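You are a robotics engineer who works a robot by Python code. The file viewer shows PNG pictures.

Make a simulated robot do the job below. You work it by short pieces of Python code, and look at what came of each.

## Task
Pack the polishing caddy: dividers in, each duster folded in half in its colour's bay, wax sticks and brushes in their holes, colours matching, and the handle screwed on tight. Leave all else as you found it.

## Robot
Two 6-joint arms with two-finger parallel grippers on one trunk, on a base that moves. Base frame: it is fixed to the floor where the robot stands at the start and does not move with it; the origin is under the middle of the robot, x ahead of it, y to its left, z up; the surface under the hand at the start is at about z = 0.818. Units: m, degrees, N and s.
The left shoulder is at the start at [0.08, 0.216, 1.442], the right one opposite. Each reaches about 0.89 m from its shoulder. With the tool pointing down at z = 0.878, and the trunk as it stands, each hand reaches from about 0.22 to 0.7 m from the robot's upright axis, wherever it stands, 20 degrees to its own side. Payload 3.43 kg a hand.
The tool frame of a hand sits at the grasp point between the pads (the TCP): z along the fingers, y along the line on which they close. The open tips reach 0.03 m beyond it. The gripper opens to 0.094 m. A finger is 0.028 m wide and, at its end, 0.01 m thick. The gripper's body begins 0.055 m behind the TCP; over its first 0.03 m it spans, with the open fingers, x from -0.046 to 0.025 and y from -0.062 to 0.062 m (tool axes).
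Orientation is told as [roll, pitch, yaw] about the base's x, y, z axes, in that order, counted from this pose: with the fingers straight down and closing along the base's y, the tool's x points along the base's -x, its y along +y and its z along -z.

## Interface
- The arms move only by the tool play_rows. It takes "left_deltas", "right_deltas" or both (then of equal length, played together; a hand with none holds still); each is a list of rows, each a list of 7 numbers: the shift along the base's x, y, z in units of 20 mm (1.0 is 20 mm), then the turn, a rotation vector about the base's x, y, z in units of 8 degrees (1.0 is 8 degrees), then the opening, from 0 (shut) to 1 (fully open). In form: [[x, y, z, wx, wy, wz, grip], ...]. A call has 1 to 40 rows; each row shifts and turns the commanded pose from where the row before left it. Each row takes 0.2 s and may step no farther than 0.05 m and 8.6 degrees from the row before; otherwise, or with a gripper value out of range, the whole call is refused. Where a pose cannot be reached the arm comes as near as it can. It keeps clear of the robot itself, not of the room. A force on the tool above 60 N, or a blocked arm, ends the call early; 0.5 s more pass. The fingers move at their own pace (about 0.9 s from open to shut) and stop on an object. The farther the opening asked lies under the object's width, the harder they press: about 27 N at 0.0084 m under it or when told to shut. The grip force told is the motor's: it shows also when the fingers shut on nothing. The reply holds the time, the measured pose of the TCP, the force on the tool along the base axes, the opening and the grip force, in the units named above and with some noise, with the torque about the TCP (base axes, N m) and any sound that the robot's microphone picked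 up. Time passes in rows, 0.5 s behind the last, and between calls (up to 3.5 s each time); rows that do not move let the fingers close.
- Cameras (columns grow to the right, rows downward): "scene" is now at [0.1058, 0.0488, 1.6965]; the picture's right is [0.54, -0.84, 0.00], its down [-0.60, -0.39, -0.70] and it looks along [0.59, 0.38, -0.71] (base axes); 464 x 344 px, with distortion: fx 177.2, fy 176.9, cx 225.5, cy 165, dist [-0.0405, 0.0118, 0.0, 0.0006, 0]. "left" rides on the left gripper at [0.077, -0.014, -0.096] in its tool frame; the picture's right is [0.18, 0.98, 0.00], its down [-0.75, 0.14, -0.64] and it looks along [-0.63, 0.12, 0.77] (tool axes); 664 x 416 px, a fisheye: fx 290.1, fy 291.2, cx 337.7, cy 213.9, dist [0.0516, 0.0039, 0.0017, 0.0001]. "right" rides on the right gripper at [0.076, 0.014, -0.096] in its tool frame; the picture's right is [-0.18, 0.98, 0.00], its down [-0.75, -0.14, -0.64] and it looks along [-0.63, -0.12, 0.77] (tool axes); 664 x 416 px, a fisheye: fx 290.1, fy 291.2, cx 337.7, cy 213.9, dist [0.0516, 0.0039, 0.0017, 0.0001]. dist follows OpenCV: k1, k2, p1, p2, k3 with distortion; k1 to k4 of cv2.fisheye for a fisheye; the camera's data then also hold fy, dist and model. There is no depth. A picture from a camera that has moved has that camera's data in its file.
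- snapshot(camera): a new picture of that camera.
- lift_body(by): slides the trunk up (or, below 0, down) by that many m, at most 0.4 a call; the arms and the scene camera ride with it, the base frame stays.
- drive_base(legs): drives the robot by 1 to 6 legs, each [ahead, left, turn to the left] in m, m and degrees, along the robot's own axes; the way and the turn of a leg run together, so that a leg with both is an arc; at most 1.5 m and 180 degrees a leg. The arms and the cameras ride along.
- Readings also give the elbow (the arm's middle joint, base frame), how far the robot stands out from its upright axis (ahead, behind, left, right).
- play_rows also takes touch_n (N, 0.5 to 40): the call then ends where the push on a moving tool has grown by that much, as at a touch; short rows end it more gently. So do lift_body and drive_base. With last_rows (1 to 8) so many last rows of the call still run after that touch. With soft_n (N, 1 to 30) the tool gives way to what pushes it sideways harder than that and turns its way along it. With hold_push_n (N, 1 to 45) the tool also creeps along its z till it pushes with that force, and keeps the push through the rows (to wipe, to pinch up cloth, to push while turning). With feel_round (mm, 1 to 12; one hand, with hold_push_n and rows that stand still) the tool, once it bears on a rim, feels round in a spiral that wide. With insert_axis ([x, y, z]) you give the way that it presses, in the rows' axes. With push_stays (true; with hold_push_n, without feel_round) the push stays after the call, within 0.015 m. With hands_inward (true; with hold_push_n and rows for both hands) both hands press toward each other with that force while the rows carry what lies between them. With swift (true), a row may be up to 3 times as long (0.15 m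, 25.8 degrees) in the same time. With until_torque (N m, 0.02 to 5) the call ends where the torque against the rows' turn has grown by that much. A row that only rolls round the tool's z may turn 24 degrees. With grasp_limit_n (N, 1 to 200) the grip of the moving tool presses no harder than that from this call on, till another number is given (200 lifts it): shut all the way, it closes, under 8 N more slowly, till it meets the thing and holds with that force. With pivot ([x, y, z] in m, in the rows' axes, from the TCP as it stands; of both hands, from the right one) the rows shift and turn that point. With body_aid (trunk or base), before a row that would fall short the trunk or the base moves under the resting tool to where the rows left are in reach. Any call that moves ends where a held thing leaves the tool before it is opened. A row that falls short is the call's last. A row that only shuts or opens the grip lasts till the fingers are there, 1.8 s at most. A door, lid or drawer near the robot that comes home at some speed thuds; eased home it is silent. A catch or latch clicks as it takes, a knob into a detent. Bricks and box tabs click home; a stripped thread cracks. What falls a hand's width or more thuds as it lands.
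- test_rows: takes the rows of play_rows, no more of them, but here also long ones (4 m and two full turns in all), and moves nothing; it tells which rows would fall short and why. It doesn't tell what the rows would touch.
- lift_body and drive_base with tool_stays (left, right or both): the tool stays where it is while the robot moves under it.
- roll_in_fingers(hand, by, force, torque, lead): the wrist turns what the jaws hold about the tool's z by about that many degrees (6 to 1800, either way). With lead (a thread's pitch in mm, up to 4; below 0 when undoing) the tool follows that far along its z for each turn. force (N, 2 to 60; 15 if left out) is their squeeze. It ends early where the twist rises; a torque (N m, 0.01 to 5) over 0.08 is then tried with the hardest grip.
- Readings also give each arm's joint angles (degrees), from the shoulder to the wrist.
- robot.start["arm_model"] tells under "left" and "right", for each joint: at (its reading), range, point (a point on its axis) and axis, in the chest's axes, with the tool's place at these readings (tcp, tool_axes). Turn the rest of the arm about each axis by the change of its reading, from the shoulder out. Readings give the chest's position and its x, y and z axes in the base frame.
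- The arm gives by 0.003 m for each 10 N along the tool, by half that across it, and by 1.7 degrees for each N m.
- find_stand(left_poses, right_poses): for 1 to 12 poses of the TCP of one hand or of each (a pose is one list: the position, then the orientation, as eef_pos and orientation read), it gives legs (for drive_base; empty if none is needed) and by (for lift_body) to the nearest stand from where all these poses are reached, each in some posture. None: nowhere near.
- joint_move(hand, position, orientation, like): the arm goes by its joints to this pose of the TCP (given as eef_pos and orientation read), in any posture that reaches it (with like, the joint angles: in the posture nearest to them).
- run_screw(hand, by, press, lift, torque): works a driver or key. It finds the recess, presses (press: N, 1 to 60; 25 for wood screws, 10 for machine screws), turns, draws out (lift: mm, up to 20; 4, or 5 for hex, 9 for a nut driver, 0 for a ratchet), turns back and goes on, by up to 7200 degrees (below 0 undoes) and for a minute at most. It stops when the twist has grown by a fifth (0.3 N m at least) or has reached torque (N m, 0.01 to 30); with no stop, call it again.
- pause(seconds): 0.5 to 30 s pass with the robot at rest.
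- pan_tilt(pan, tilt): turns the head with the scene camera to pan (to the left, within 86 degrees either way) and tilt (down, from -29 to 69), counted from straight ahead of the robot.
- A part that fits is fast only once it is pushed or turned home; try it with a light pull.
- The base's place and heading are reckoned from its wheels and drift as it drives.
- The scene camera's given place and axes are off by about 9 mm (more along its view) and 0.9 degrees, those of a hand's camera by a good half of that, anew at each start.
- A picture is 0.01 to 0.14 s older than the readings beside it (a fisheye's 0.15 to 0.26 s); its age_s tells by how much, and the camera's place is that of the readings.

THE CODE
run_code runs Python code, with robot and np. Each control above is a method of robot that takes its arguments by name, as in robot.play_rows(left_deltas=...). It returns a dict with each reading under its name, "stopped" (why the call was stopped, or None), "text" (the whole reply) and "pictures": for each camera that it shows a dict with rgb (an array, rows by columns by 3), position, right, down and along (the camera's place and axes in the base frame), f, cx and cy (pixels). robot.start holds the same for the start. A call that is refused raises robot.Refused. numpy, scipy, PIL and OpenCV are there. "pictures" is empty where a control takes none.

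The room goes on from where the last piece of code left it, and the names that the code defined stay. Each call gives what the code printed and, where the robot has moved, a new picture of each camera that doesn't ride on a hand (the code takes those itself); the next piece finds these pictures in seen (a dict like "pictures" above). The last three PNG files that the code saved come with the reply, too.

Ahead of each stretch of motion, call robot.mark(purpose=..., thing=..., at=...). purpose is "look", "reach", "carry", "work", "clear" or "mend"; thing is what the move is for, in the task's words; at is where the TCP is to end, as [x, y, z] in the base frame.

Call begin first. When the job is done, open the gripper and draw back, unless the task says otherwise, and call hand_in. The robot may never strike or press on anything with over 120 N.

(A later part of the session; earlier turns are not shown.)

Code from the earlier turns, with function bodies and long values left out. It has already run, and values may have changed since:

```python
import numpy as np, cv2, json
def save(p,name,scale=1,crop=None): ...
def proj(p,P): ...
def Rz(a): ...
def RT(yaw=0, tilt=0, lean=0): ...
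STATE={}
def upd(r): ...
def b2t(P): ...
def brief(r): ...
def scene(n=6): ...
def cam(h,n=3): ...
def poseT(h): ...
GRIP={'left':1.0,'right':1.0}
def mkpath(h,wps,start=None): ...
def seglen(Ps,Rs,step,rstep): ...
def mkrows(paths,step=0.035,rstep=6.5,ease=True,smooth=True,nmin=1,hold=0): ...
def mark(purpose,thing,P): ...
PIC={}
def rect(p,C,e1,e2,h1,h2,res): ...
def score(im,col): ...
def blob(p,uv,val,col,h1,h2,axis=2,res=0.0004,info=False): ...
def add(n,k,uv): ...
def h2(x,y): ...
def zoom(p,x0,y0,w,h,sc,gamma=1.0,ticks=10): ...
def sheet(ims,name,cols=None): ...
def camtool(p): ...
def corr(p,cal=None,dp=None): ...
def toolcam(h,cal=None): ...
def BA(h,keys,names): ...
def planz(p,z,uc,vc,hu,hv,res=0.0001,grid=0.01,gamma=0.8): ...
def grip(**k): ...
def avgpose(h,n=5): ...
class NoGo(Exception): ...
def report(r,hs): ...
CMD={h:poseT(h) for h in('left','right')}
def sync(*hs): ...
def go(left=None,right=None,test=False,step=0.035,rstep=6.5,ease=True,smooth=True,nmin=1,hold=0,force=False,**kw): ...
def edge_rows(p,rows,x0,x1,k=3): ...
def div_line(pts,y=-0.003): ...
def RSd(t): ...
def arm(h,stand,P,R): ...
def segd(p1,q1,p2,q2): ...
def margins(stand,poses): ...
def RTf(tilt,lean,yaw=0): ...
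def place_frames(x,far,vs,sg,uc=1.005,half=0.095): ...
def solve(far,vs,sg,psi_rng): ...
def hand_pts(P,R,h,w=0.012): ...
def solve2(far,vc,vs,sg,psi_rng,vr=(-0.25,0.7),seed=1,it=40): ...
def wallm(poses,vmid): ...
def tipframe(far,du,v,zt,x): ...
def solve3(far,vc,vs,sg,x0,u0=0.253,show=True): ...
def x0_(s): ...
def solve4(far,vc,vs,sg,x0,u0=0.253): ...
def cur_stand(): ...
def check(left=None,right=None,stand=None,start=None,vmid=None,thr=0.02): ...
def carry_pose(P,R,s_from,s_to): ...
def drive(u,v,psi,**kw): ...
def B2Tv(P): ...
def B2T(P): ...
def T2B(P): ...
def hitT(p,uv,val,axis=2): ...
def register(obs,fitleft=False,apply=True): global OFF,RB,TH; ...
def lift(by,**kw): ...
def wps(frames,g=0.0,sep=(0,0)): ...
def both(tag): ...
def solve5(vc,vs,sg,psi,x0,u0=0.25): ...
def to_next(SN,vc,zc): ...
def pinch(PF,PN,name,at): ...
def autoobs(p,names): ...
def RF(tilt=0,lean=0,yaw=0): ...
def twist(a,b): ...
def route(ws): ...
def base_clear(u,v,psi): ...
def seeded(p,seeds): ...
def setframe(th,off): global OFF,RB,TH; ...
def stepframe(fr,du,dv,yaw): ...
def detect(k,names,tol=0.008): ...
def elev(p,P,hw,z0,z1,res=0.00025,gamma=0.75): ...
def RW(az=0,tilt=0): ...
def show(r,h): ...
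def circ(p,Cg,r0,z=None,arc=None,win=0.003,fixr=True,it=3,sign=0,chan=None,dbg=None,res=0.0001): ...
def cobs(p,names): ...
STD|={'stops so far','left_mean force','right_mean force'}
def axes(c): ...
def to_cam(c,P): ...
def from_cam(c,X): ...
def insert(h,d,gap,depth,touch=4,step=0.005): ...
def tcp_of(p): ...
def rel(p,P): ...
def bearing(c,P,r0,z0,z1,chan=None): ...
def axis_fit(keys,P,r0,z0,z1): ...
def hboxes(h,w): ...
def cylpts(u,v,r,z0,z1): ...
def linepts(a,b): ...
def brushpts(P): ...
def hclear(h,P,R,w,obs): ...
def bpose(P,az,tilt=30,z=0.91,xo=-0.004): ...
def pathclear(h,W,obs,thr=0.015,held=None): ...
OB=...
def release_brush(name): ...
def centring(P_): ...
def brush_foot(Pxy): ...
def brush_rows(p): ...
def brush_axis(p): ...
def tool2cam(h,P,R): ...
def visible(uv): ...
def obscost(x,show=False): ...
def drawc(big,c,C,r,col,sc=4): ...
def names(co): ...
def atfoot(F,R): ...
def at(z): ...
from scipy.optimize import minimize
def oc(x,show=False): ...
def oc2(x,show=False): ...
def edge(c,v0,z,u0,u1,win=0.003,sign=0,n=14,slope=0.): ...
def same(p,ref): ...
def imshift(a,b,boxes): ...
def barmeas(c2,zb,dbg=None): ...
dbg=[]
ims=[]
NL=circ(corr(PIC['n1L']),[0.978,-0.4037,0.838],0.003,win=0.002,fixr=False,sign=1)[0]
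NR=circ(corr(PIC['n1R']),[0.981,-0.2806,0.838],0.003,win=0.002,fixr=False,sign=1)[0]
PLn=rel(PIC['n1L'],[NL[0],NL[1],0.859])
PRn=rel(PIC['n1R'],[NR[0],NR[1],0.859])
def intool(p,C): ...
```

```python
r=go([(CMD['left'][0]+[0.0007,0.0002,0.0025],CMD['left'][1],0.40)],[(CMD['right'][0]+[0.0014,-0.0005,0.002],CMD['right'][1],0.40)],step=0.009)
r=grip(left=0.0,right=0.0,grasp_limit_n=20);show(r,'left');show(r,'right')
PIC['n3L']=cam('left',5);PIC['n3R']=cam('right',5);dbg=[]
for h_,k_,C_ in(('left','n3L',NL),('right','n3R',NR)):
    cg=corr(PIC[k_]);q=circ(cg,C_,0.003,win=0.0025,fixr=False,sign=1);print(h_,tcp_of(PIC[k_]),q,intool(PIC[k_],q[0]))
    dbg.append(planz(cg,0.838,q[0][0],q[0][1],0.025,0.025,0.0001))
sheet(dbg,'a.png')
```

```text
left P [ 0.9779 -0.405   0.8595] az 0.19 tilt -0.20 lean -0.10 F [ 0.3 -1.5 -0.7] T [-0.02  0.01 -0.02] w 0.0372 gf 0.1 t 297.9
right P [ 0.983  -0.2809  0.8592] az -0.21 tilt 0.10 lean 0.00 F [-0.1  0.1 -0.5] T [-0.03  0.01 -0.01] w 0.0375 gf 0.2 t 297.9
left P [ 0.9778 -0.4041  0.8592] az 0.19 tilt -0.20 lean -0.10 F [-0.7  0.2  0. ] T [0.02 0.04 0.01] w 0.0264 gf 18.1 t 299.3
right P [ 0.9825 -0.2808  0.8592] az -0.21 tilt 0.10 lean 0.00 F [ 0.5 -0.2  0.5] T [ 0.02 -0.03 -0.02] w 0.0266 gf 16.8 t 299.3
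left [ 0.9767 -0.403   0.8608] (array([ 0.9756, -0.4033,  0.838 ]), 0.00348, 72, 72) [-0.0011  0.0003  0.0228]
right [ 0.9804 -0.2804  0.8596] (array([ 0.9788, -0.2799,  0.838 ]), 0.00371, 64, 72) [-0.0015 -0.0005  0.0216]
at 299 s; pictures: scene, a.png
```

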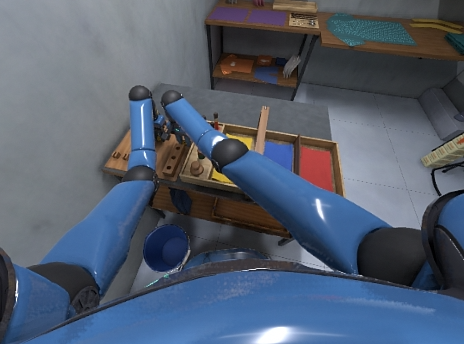

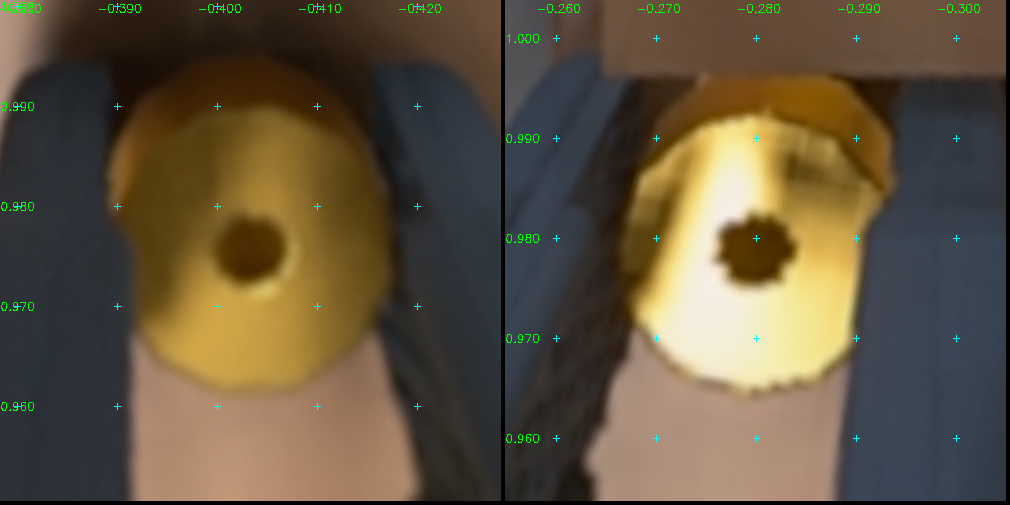

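```python
print(STATE['trunk travel left (down, up)'])
mark('carry','brass nut for the handle',[0.8504,0.0438,1.024])
r=lift(min(0.287,STATE['trunk travel left (down, up)'][1]-0.002))
WR=[(np.array([0.905,-0.12,1.11]),RW(8,0)),(np.array([0.854,0.025,1.065]),RW(2,0)),(np.array([0.8504,0.0438,1.05]),RW(0,0))]
check(None,WR,thr=0.04);pathclear('right',WR,OB,0.03)
r=go(right=WR,step=0.032,hold=3)
PIC['n4R']=cam('right',6);save(PIC['n4R'],'a.png',2);print(tcp_of(PIC['n4R']),STATE['right_joint angles'])
```

```text
[-0.55, 0.29]
chest z 1.5053 [ 0.9776 -0.4045  1.1447] [ 0.9804 -0.2807  1.1449] None
   margins {'lj6': (0.014, 0), 'ltorso': (0.038, 39), 'rreach': (0.001, 0), 'rpost': (0.022, 39), 'rtorso': (0.032, 0), 'arms': (0.024, 0)}
   clear {'posts': (0.027, 44), 'bar': (0.027, 44)}
right P [0.851  0.0445 1.0508] az 0.19 tilt -0.00 lean 0.00 F [-0.2 -0.1  0.2] T [-0.03 -0.02 -0.01] w 0.0266 gf 16.5 t 306.8
[0.8513 0.0439 1.0515] [-0.7, 39.0, 0.0, 59.5, 0.1, -98.4, 18.6]
at 307 s; pictures: scene, a.png
```

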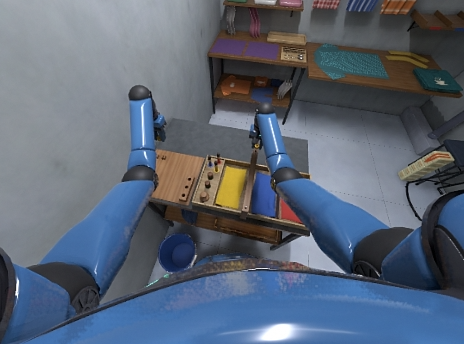

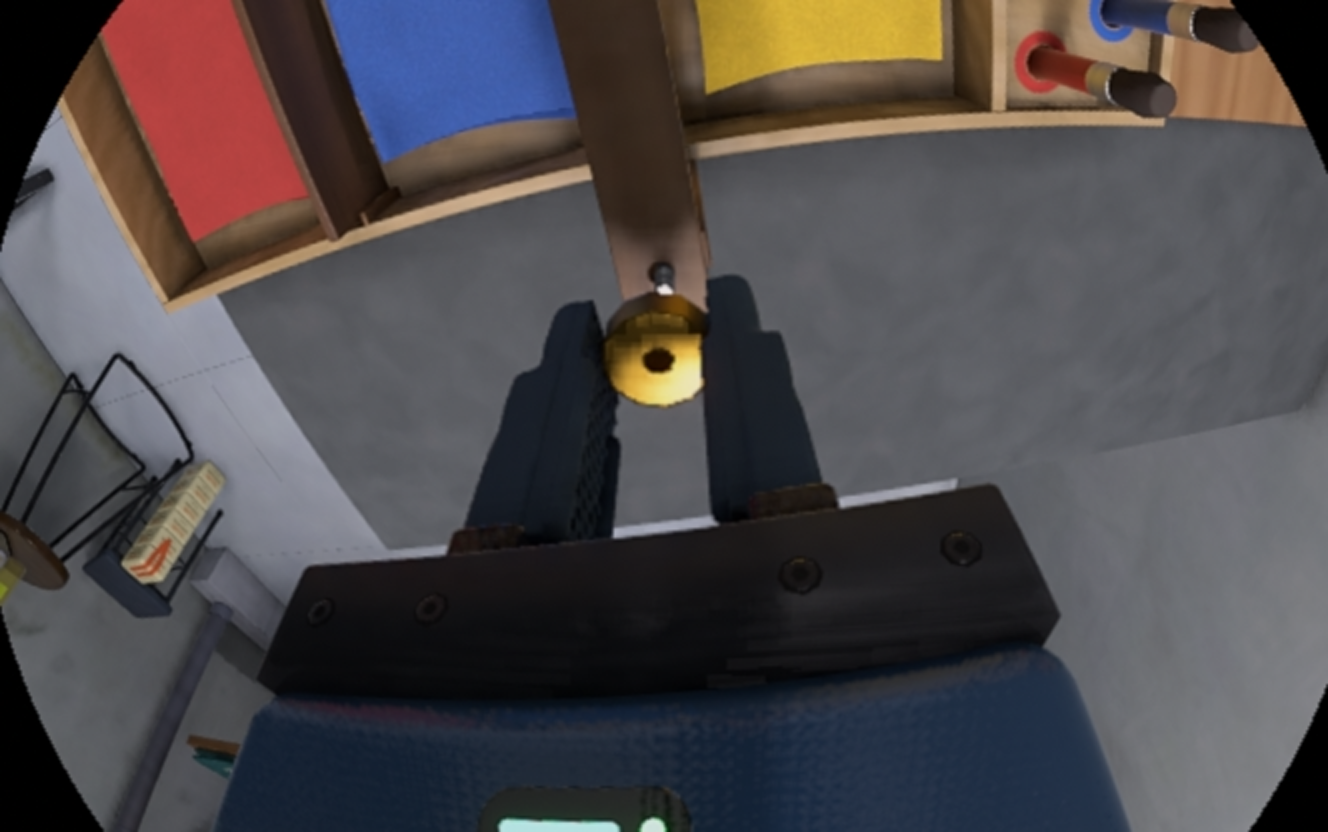

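```python
cg=corr(PIC['n4R']);Pt=tcp_of(PIC['n4R']);print('cam',B2T(cg['position']))
dbg=[]
print(edge(cg,0.058,0.9815,0.885,0.915,0.002,n=6),edge(cg,0.030,0.9815,0.885,0.915,0.002,n=6))
q=circ(cg,[Pt[0],Pt[1],Pt[2]-0.019],0.0035,win=0.0025,fixr=False,sign=1,dbg=dbg);print('bore',q)
q=circ(cg,[Pt[0],Pt[1],Pt[2]-0.019],0.0135,win=0.002,fixr=False,arc=(120,240),dbg=dbg);print('outer',q)
dbg.append(planz(cg,0.9815,0.852,0.044,0.02,0.02,0.0001,grid=0.005))
dbg.append(planz(cg,0.9925,0.852,0.044,0.02,0.02,0.0001,grid=0.005))
dbg.append(planz(cg,Pt[2]-0.019,0.852,0.044,0.025,0.02,0.0001,grid=0.005))
dbg.append(zoom(cg,310,120,45,45,10,0.7))
sheet(dbg,'a.png',3)
```

```text
cam [0.9267 0.0262 1.1492]
(np.float64(0.0573), np.float64(-0.254), array([ 0. ,  0. , -0.1, -0. , -0. ,  0.1])) (np.float64(0.02953), np.float64(-0.425), array([ 2.4, -0.1,  1. ,  1. , -0. ,  0. ]))
bore (array([0.8515, 0.0439, 1.0325]), 0.00367, 71, 72)
outer (array([0.8513, 0.044 , 1.0325]), 0.01298, 30, 31)
at 307 s; pictures: a.png
```

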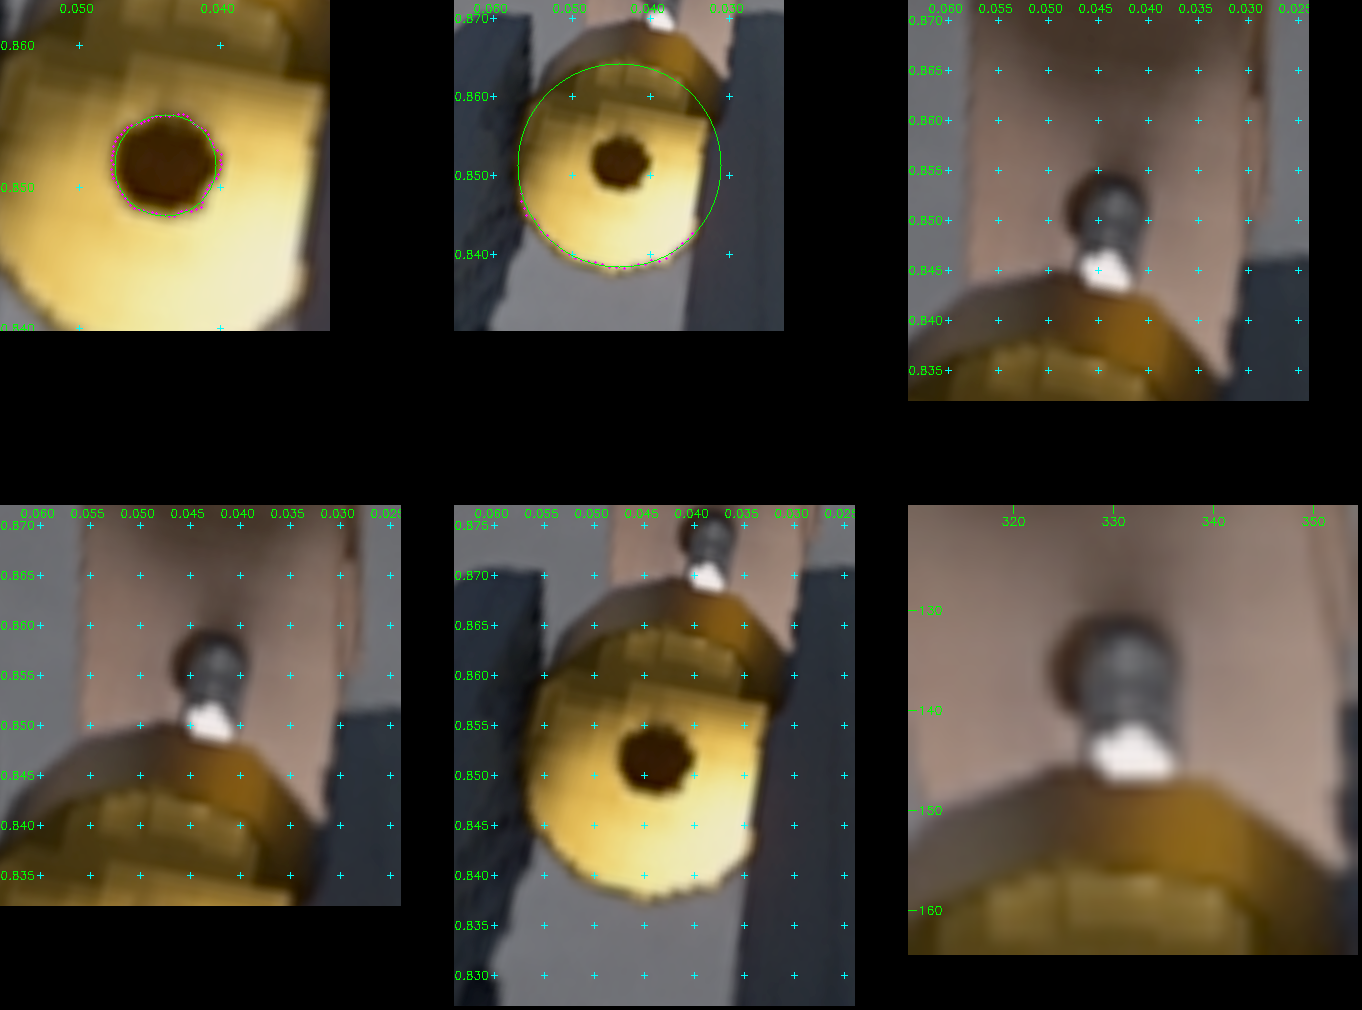

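```python
P,R=CMD['right'];z0=tcp_of(PIC['n4R'])[2]
d=np.array([-0.001,-0.0006,0])
r=go(right=[(P+d+[0,0,-0.02],R),(P+d+[0,0,-0.034],R)],step=0.004,ease=False,smooth=False,touch_n=3)
PIC['n5R']=cam('right',5);print(tcp_of(PIC['n5R']),z0)
cg=corr(PIC['n5R']);Pt=tcp_of(PIC['n5R'])
print(edge(cg,0.058,0.9815,0.885,0.915,0.002,n=6),edge(cg,0.030,0.9815,0.885,0.915,0.002,n=6))
print('bore',circ(cg,[Pt[0],Pt[1],Pt[2]-0.019],0.0035,win=0.0025,fixr=False,sign=1))
sheet([zoom(PIC['n4R'],270,100,120,120,5,0.7),zoom(PIC['n5R'],270,100,120,120,5,0.7)],'a.png')
```

```text
right P [0.8501 0.0434 1.0181] az 0.19 tilt 0.10 lean 0.10 F [-2.  -0.1 -1.3] T [-0.01  0.05 -0.05] w 0.0266 gf 16.4 t 309.4
   ! stopped in row 9 (right hand) : the force on the tool changed by as much as was asked; the commanded pose now lies on the row's line, as far along as the tool got
[0.85   0.0424 1.0187] 1.0515243097865312
(np.float64(0.05619), np.float64(-0.489), array([ 0. ,  0. , -0.1, -0. ,  0. ,  0. ])) (np.float64(0.02834), np.float64(-0.677), array([-0. , -0. ,  1. ,  1. ,  0.9, -0.1]))
bore (array([0.8501, 0.0424, 0.9997]), 0.00368, 65, 72)
at 309 s; pictures: scene, a.png
```

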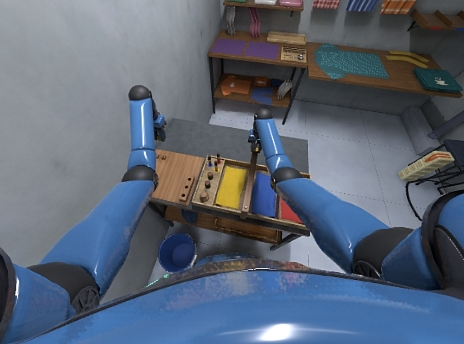

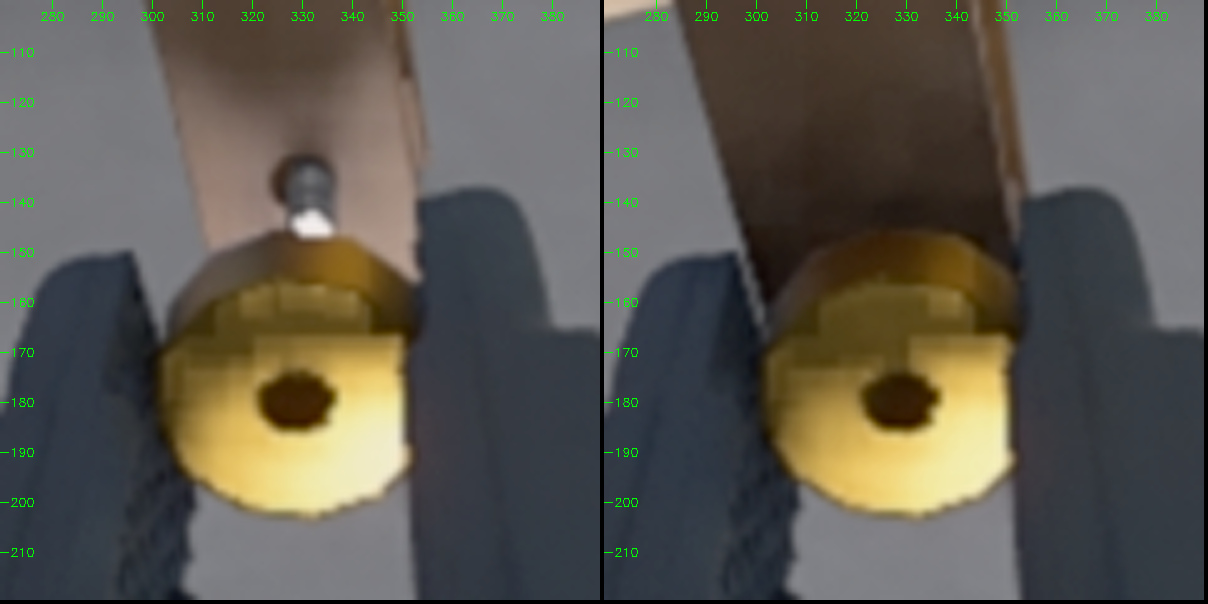

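```python
mark('work','brass nut for the handle',CMD['right'][0]+[0,0,-0.006])
r=grip(right=0.0,grasp_limit_n=200);show(r,'right')
r=upd(robot.roll_in_fingers(hand='right',by=720,force=15,torque=0.6,lead=1.0));sync('right');show(r,'right')
print({k_:v_ for k_,v_ in r.items() if k_ not in STD});print(r['stopped'],r['right_joint angles'])
PIC['n6R']=cam('right',5);save(PIC['n6R'],'a.png',2);print(tcp_of(PIC['n6R']))
```

```text
right P [0.8501 0.0434 1.0181] az 0.19 tilt 0.10 lean 0.10 F [-2.2  0.1 -0.5] T [-0.03 -0.01 -0.01] w 0.0264 gf 26.1 t 310.0
right P [0.8508 0.0437 1.0166] az -0.11 tilt -0.20 lean 0.60 F [ 0.3 -0.  -0.4] T [-0.03  0.   -0.01] w 0.0416 gf 0.0 t 356.6
{'fingers rolled': 720.0, 'strokes': 6}
None [-0.6, 39.3, 0.0, 52.8, 0.6, -92.1, 18.8]
[0.8511 0.0421 1.0176]
at 357 s; pictures: scene, a.png
```

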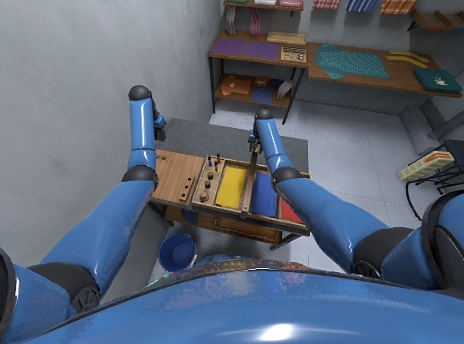

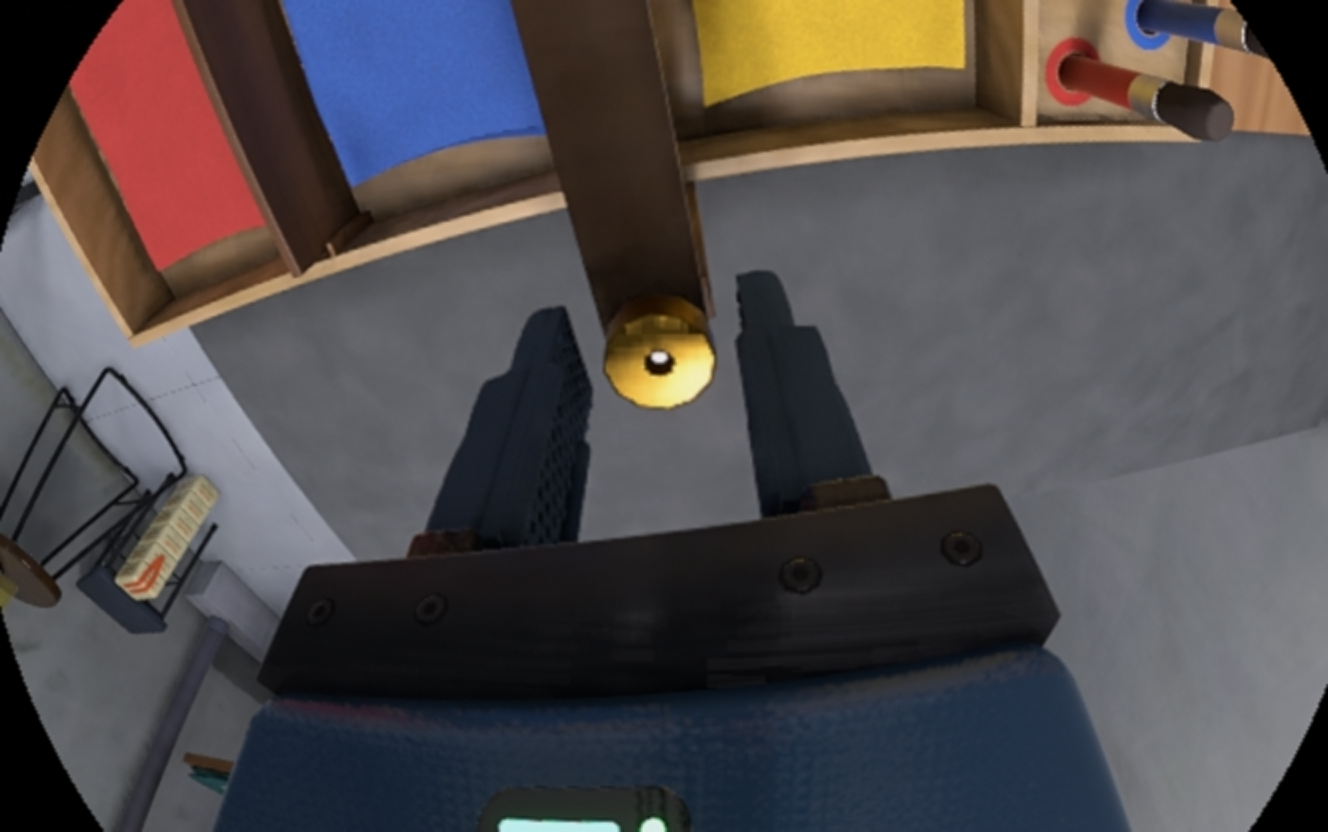

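```python
print(r['text'][-700:])
def nutmeas(p,vb=0.043,u0=None,u1=None,dbg=None):
    cg=corr(p);Pt=tcp_of(p);o=B2T(cg['position'])
    q=circ(cg,[Pt[0],Pt[1],Pt[2]-0.0195],0.0132,win=0.002,fixr=False,arc=(60,300),dbg=dbg);print('outer',q,'tcp',Pt,'cam',o)
    return q
dbg=[];q=nutmeas(PIC['n6R'],dbg=dbg)
cg=corr(PIC['n6R']);print(edge(cg,0.0565,0.9815,0.885,0.915,0.002,n=6),edge(cg,0.0285,0.9815,0.885,0.915,0.002,n=6))
dbg.append(planz(cg,q[0][2],q[0][0],q[0][1],0.008,0.008,0.00004,grid=0.002))
dbg.append(zoom(PIC['n6R'],295,135,75,75,6,0.6))
sheet(dbg,'a.png')
```

```text
: [1.2797, 0.2213, 1.2779]
right_eef_pos: [0.767, 0.367, 1.0166]
right_orientation: [0.6, 0.2, -157.4]
right_ft_force: [0.3, 0.1, -0.4]
right_mean force: [-0.21, -0.25, -0.31]
right_wrist_torque: [-0.03, -0.01, -0.01]
right_width: 0.0416
right_gripper_force: 0.0
right_joint angles: [-0.6, 39.3, 0.0, 52.8, 0.6, -92.1, 18.8]
right_elbow: [1.005, 0.5791, 1.2481]
trunk travel left (down, up): [-0.837, 0.003]
robot x, y, heading: [1.4018, 0.6378, -139.1]
stands out: [0.725, 0.409, 0.35, 0.348]
chest position: [1.4, 0.6397, 1.5053]
chest axes: [[-0.7566, -0.6539, -0.0004], [0.6539, -0.7566, 0.0], [-0.0003, -0.0003, 1.0]]
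head pan, tilt: [-5.0, 57.9]
stops so far: 1
fingers rolled: 720.0
strokes: 6
outer (array([0.8503, 0.0421, 0.9981]), 0.01318, 52, 61) tcp [0.8511 0.0421 1.0176] cam [0.926  0.0249 1.1157]
(np.float64(0.05601), np.float64(-0.407), array([ 0. ,  0. , -0.1, -0.1,  0.1,  0. ])) (np.float64(0.02874), np.float64(0.269), array([ 1.7, -1.2, -0. ,  0. ,  0.1, -0.8]))
at 357 s; pictures: a.png
```

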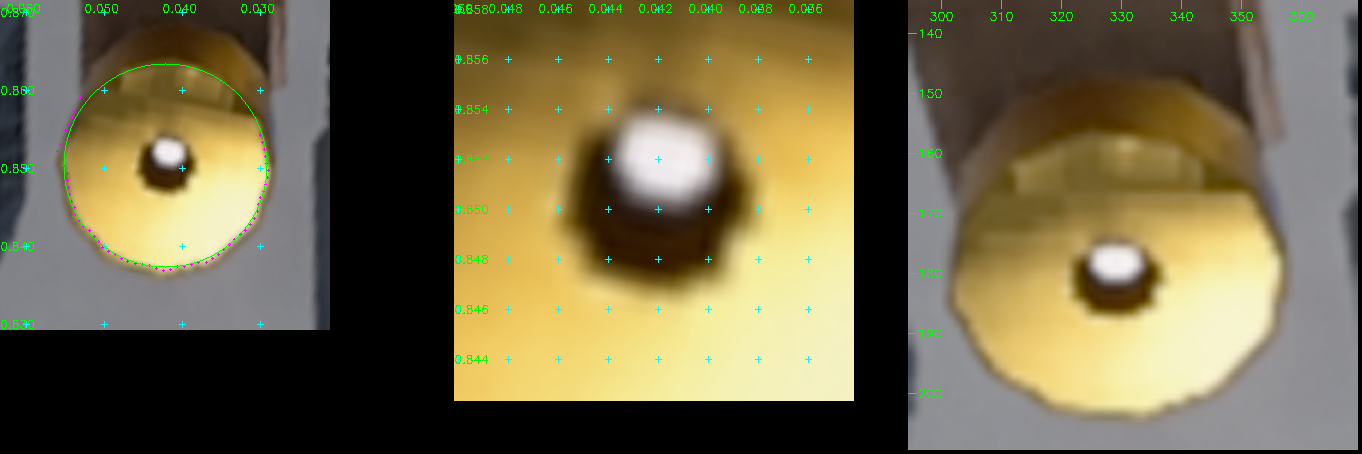

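```python
def roll(h,by,torque=0.6,force=15,tag=None):
    r=upd(robot.roll_in_fingers(hand=h,by=by,force=force,torque=torque,lead=1.0));sync(h);GRIP[h]=r[h+'_width']/0.094;show(r,h)
    print({k_:v_ for k_,v_ in r.items() if k_ not in STD},r['stopped']);return r
r=roll('right',1800)
PIC['n7R']=cam('right',5);save(PIC['n7R'],'b.png',2)
dbg=[];q=nutmeas(PIC['n7R'],dbg=dbg);cg=corr(PIC['n7R'])
dbg.append(planz(cg,q[0][2],q[0][0],q[0][1],0.008,0.008,0.00004,grid=0.002))
dbg.append(zoom(PIC['n7R'],295,135,75,75,6,0.6))
sheet(dbg,'a.png')
```

```text
right P [0.8497 0.044  1.0168] az -2.92 tilt -0.60 lean 0.60 F [-0.3 -0.6 -1. ] T [-0.04  0.01 -0.02] w 0.0413 gf 0.1 t 402.4
{'fingers rolled': 542.0, 'strokes': 6} the twist at the wrist rose to the torque asked for
outer (array([0.8505, 0.0417, 0.9976]), 0.01324, 48, 61) tcp [0.8501 0.0416 1.0171] cam [0.9234 0.0208 1.1158]
at 402 s; pictures: scene, b.png, a.png
```

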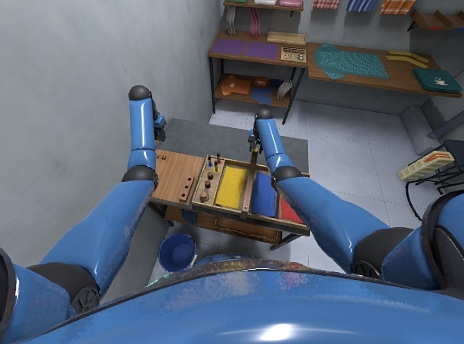

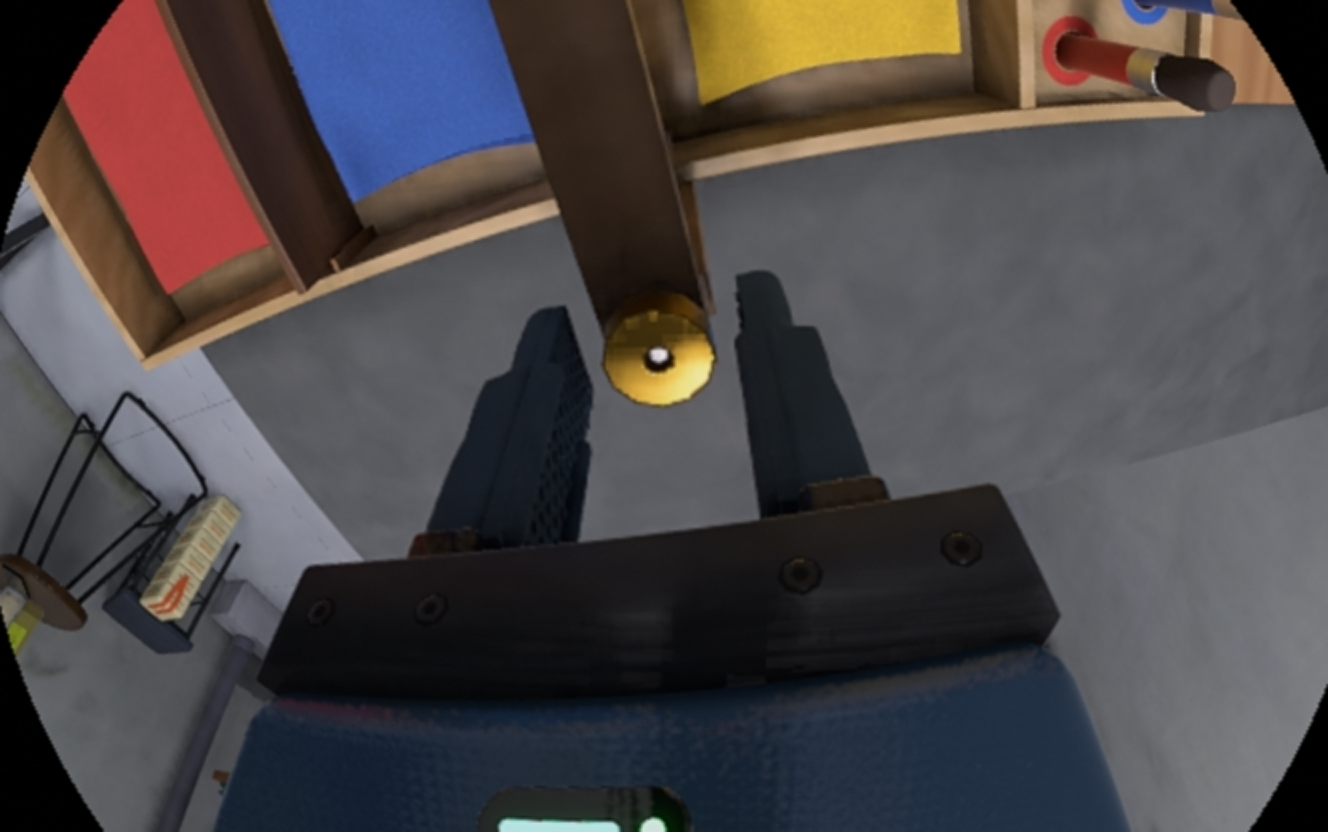

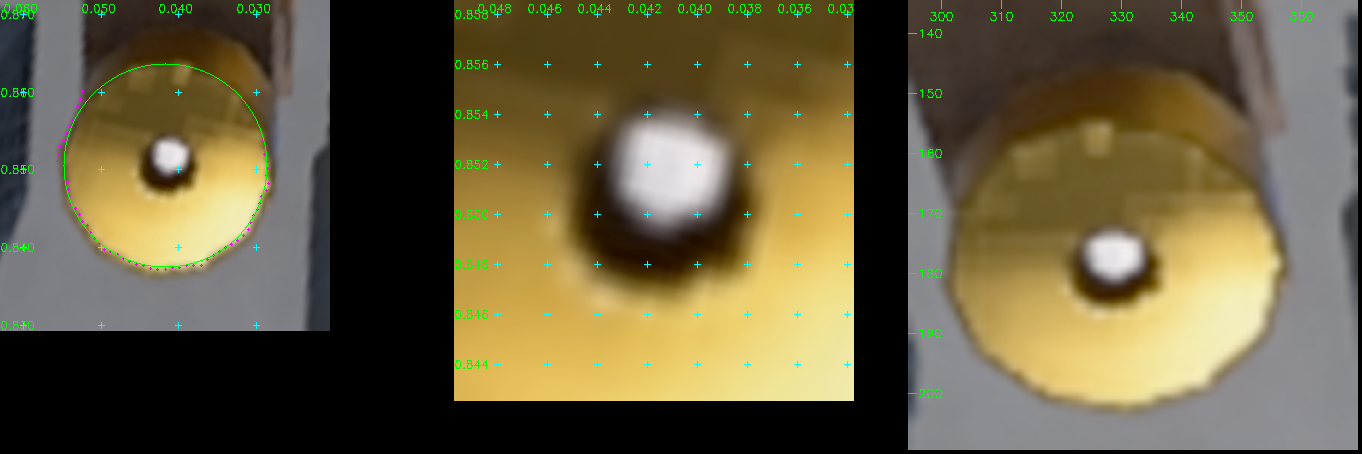

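```python
stF=cur_stand();PF=np.array([1.169,0.0445,1.018])
OB['nutA']=cylpts(0.8504,0.043,0.0138,0.982,0.997)
SW=np.array([[1.169+0.105*np.cos(t),0.0445+0.105*np.sin(t),z_] for t in np.radians(np.arange(0,360,15)) for z_ in(1.09,1.12,1.15)])
TG3=np.array([[0.85,0.044,0.99],[1.169,0.044,0.99],[1.169,0.044,1.02]])
OBs={k_:OB[k_][::3] for k_ in('rim','divB','bar','nutA')};OBs['divA']=np.array([[u_,0.2105,0.896] for u_ in np.arange(0.86,1.16,0.01)])
def pseg(X,a,b):
    t=np.clip((X-a)@(b-a)/((b-a)@(b-a)),0,1);return np.linalg.norm(X-a-t[:,None]*(b-a),axis=1).min()
def oc3(x,show=False):
    P=x[:3];R=Rz(180+x[3])@RT(0,x[4],x[5]);c_=tool2cam('right',P,R);uv=proj(c_,T2B(TG3));vis=min(visible(q) for q in uv)
    m=margins(stF,{'right':(P,R),'left':(PF,RW(0,0))})
    mm=min(v for k,v in m.items() if k[0]=='r' or k=='arms');o=B2T(c_['position']);d=o-TG3[:2];dist=np.linalg.norm(d,axis=1);el=np.degrees(np.arcsin(d[:,2]/dist))
    sw=min(pseg(SW,c[0],c[1])-c[2] for c in arm('right',stF,P,R)['caps'])
    cl=min(hclear('right',P,R,0.04,OBs).values())
    if show: print(x.round(3),uv.round(0).tolist(),round(vis),'mm',round(mm,3),'sw',round(sw,3),'cl',cl,o,dist,el)
    return dist.sum()+0.008*np.abs(el).sum()+20*max(0,0.03-mm)+20*max(0,0.05-sw)+0.02*max(0,12-vis)+20*max(0,0.035-cl)+0.001*(abs(x[3])+abs(x[4])+abs(x[5]))
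best=None
for x0 in ([0.95,0.2,1.0,80,30,0],[0.9,0.2,1.0,100,30,0],[1.0,0.22,0.98,70,40,0]):
    x0=np.array(x0,float);sc_=np.r_[[0.02]*3,[8]*3]
    for rep in range(2):
        s_=minimize(lambda y:oc3(x0+y*sc_),np.zeros(6),method='Nelder-Mead',options=dict(maxfev=500,initial_simplex=np.r_[np.zeros((1,6)),np.eye(6)]));x0=x0+s_.x*sc_
    print(round(s_.fun,3),end=' ');oc3(x0,True)
    if best is None or s_.fun<best[0]: best=(s_.fun,x0)
for z_ in(1.02,1.04,1.05,1.06): print(z_,arm('left',stF,[1.169,0.0445,z_],RW(0,0))['j6'])
```

```text
0.636 [ 1.014  0.132  0.985 67.599 50.504  2.921] [[236.0, 235.0], [620.0, 158.0], [628.0, 207.0]] 12 mm 0.038 sw 0.06 cl 0.035 [1.0778 0.2388 0.99  ] [0.2997 0.2151] [0. 0.]
0.579 [ 0.999  0.054  1.043 98.18  77.728 -0.444] [[39.0, 168.0], [604.0, 57.0], [602.0, 108.0]] 12 mm 0.03 sw 0.05 cl 0.0408 [1.0002 0.1669 0.99  ] [0.1941 0.2089] [0.0066 0.0061]
0.637 [ 1.024  0.131  1.004 62.723 59.852  5.541] [[237.0, 196.0], [620.0, 106.0], [628.0, 159.0]] 12 mm 0.03 sw 0.052 cl 0.0365 [1.0967 0.2303 0.99  ] [0.3092 0.1998] [0.0006 0.0009]
1.02 108.6555814633778
1.04 112.06857047478506
1.05 113.76500092314603
1.06 115.45523389876526
at 402 s; pictures: none, as the robot has not moved
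```

```python
xr=np.array([0.985,0.15,0.99,72,42,0]);oc3(xr,True)
PRo=xr[:3];RRo=RW(72,42);P,R=CMD['right']
WR=[(P+[0,0,0.028],R),(np.array([0.868,0.085,1.052]),RW(14,8)),(np.array([0.925,0.145,1.025]),RW(45,27)),(PRo,RRo)]
PL_=CMD['left'][0]
WL=[(PL_+[0.004,0.02,-0.012],RW(0,0)),(np.array([1.0,-0.30,1.085]),RW(0,1)),(np.array([1.075,-0.08,1.05]),RW(0,1)),(np.array([1.168,0.0445,1.048]),RW(0,0))]
check(WL,WR,thr=0.04);pathclear('right',WR,OB,0.03);pathclear('left',WL,OB,0.03,held=(np.array([0,0,0.032]),0.027,0.014));go(WL,WR,test=True)
```

```text
[ 0.985  0.15   0.99  72.    42.     0.   ] [[257.0, 243.0], [630.0, 174.0], [639.0, 216.0]] 1 mm 0.038 sw 0.069 cl 0.0547 [1.0395 0.2599 1.0121] [0.2881 0.2527] [4.4037 5.0216]
   margins {'lj6': (-0.002, 39), 'lpost': (0.02, 39), 'ltorso': (0.008, 39), 'rreach': (0.033, 0), 'rpost': (-0.011, 0), 'rtorso': (0.038, 39)}
   clear {'posts': (0.0175, 0), 'bar': (0.0073, 0), 'nutA': (0.0062, 0)}
   clear {'posts': (0.025, 42), 'bar': (0.0251, 42), 'held-posts': (0.023, 43), 'held-bar': (0.023, 43)}
17 rows: every row is in reach
at 402 s; pictures: scene
```

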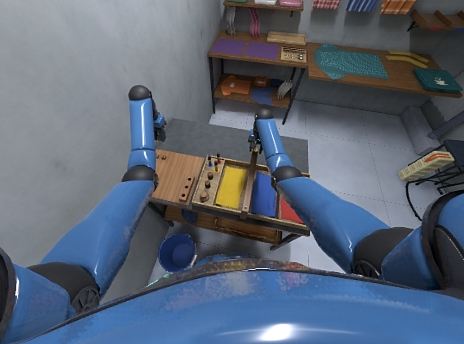

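```python
RRo=RW(77,42);WR[-1]=(PRo,RRo)
mark('carry','second brass nut for the handle',[1.168,0.0445,1.02])
r=go(WL,WR,step=0.032,hold=3)
PIC['m1L']=cam('left',6);PIC['m1R']=cam('right',6);save(PIC['m1L'],'a.png',2);save(PIC['m1R'],'b.png',2);print(STATE['left_joint angles'],B2T(STATE['left_elbow']))
```

```text
left P [1.1681 0.0453 1.0487] az -0.21 tilt -0.10 lean -0.10 F [-0.2 -0.5 -0.7] T [-0.03  0.    0.03] w 0.0264 gf 17.9 t 406.7
right P [0.985  0.1486 0.9898] az 77.19 tilt 42.30 lean 0.30 F [-0.3 -0.9  1.1] T [ 0.03 -0.01  0.  ] w 0.0413 gf 0.1 t 406.7
[-49.8, 13.6, 0.0, 100.0, 0.2, -113.6, 31.5] [ 1.4284 -0.1171  1.1612]
at 407 s; pictures: scene, a.png, b.png
```

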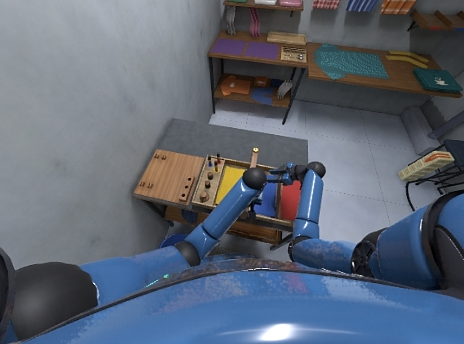

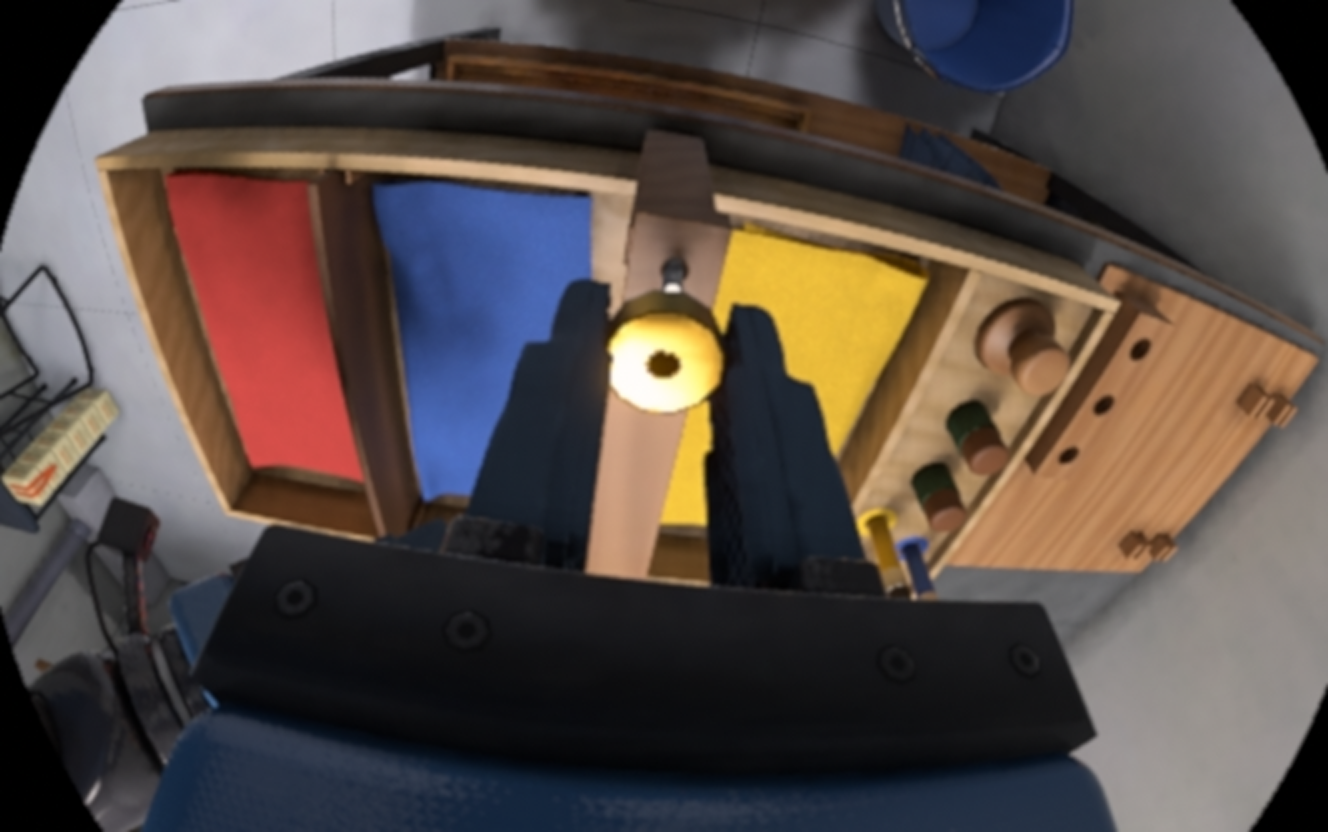

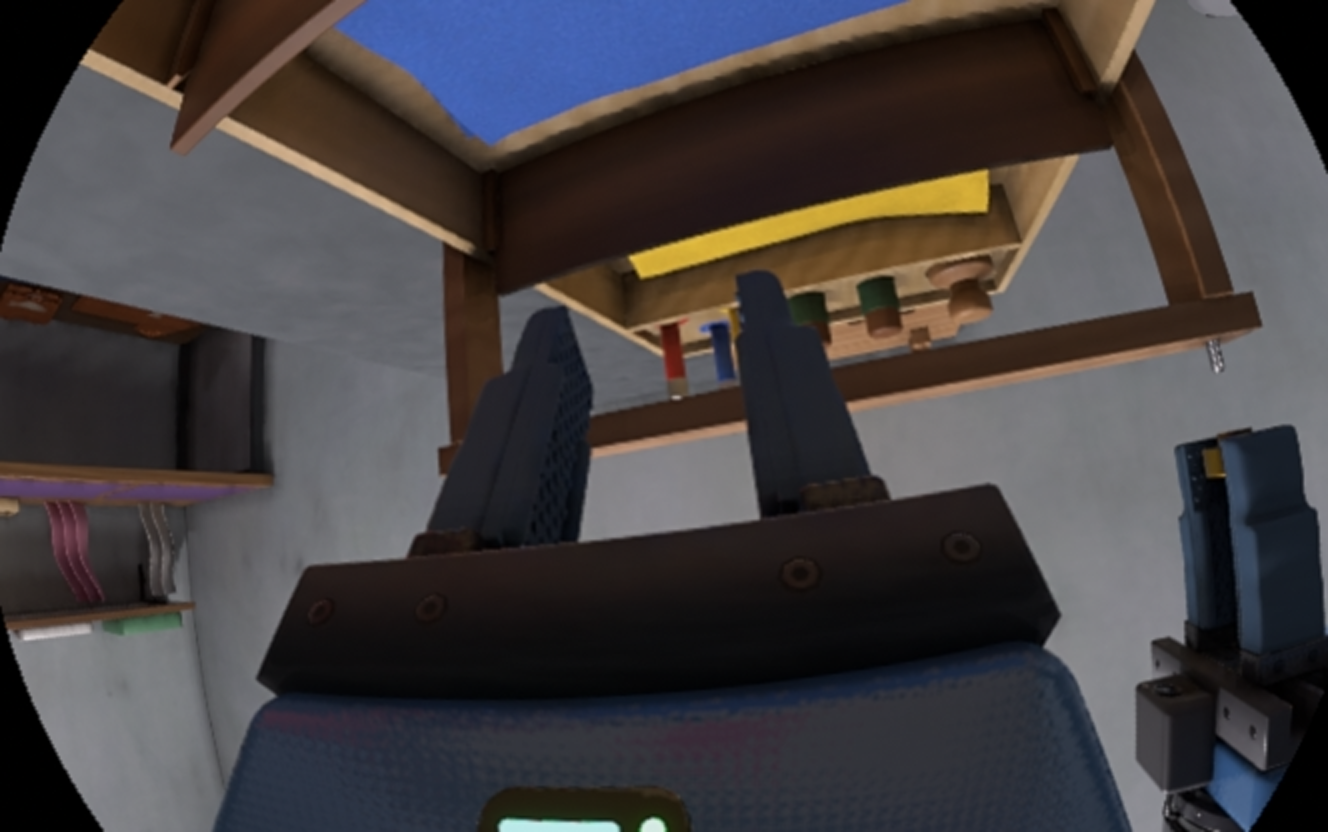

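```python
cg=corr(PIC['m1L']);Pt=tcp_of(PIC['m1L']);print('cam',B2T(cg['position']),Pt)
dbg=[]
for zb in(0.9815,0.984): print(zb,edge(cg,0.0585,zb,1.168,1.184,0.002,n=5),edge(cg,0.0305,zb,1.162,1.178,0.002,n=5),edge(cg,0.0305,zb,1.06,1.10,0.002,n=5))
q=circ(cg,[Pt[0],Pt[1],Pt[2]-0.0195],0.0035,win=0.0025,fixr=False,sign=1);print('bore',q)
q=circ(cg,[Pt[0],Pt[1],Pt[2]-0.0195],0.0135,win=0.002,fixr=False,arc=(120,240));print('outer',q)
dbg.append(planz(cg,0.9815,1.17,0.044,0.02,0.02,0.0001,grid=0.005))
dbg.append(planz(cg,0.9925,1.17,0.044,0.02,0.02,0.0001,grid=0.005))
dbg.append(planz(cg,Pt[2]-0.0195,1.17,0.044,0.025,0.02,0.0001,grid=0.005))
cR=corr(PIC['m1R']);dbg.append(elev(cR,[1.169,0.0435,0],0.033,0.96,1.04,res=0.00015,gamma=0.55))
sheet(dbg,'a.png',3)
```

```text
cam [1.241  0.0569 1.1384] [1.1678 0.0461 1.0496]
0.9815 (np.float64(0.06108), np.float64(-0.751), array([ 1. ,  0. , -0.1, -0.1,  0.1])) (np.float64(0.02861), np.float64(0.358), array([-0.,  0.,  0.,  0., -0.])) (np.float64(0.03032), np.float64(-0.367), array([-0.1,  0.1,  0.1, -0. , -0. ]))
0.984 (np.float64(0.05852), np.float64(0.094), array([ 1. ,  0. , -0.2, -0.1,  0.2])) (np.float64(0.02985), np.float64(0.073), array([-0.1,  0.1,  0. ,  0. , -0. ])) (np.float64(0.03051), np.float64(-0.201), array([ 0., -0., -0., -0.,  0.]))
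bore (array([1.169 , 0.0461, 1.0301]), 0.00356, 69, 72)
outer (array([1.1685, 0.0461, 1.0301]), 0.01286, 31, 31)
at 407 s; pictures: a.png
```

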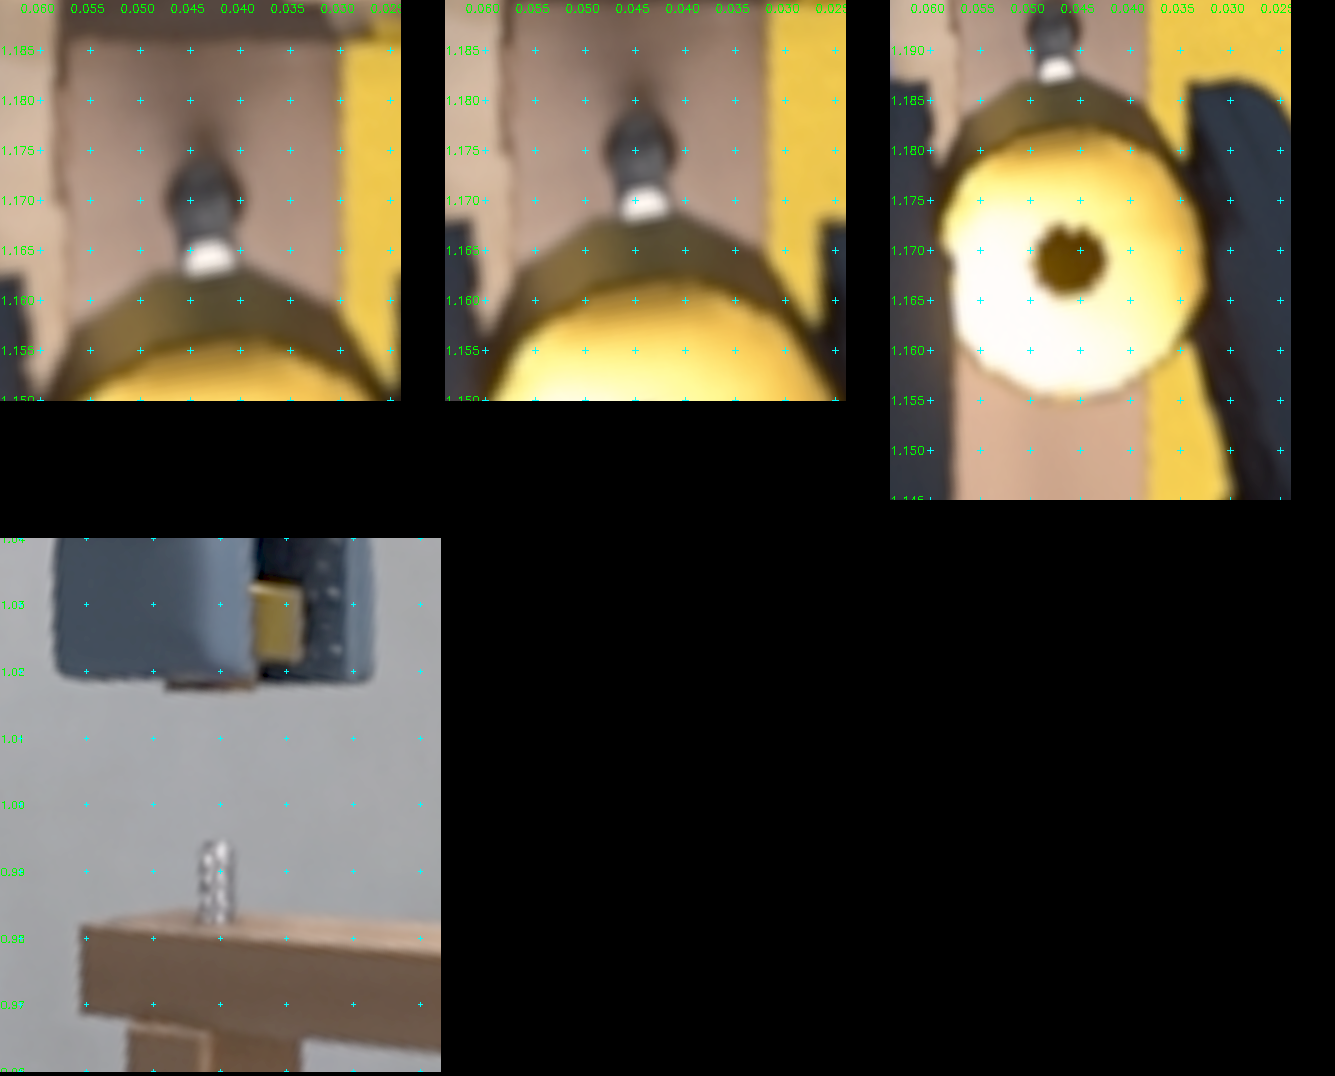

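```python
P,R=CMD['left'];d=np.array([0.0005,-0.002,0])
r=go(left=[(P+d+[0,0,-0.016],R),(P+d+[0,0,-0.034],R)],step=0.004,ease=False,smooth=False,touch_n=3)
PIC['m2L']=cam('left',5);PIC['m2R']=cam('right',5);print(tcp_of(PIC['m2L']))
cR=corr(same(PIC['m2R'],PIC['m1R']))
sheet([elev(cR,[1.169,0.0435,0],0.033,0.96,1.04,res=0.00015,gamma=0.55),zoom(PIC['m1L'],285,120,100,100,4,0.7),zoom(PIC['m2L'],285,120,100,100,4,0.7)],'a.png')
```

```text
left P [1.1686 0.041  1.0252] az -0.21 tilt -0.10 lean -0.20 F [-0.   0.7 -1.1] T [0.06 0.03 0.02] w 0.0264 gf 18.0 t 408.8
   ! stopped in row 8 (left hand) : the force on the tool changed by as much as was asked; the commanded pose now lies on the row's line, as far along as the tool got
[1.1684 0.0432 1.0259]
at 409 s; pictures: scene, a.png
```

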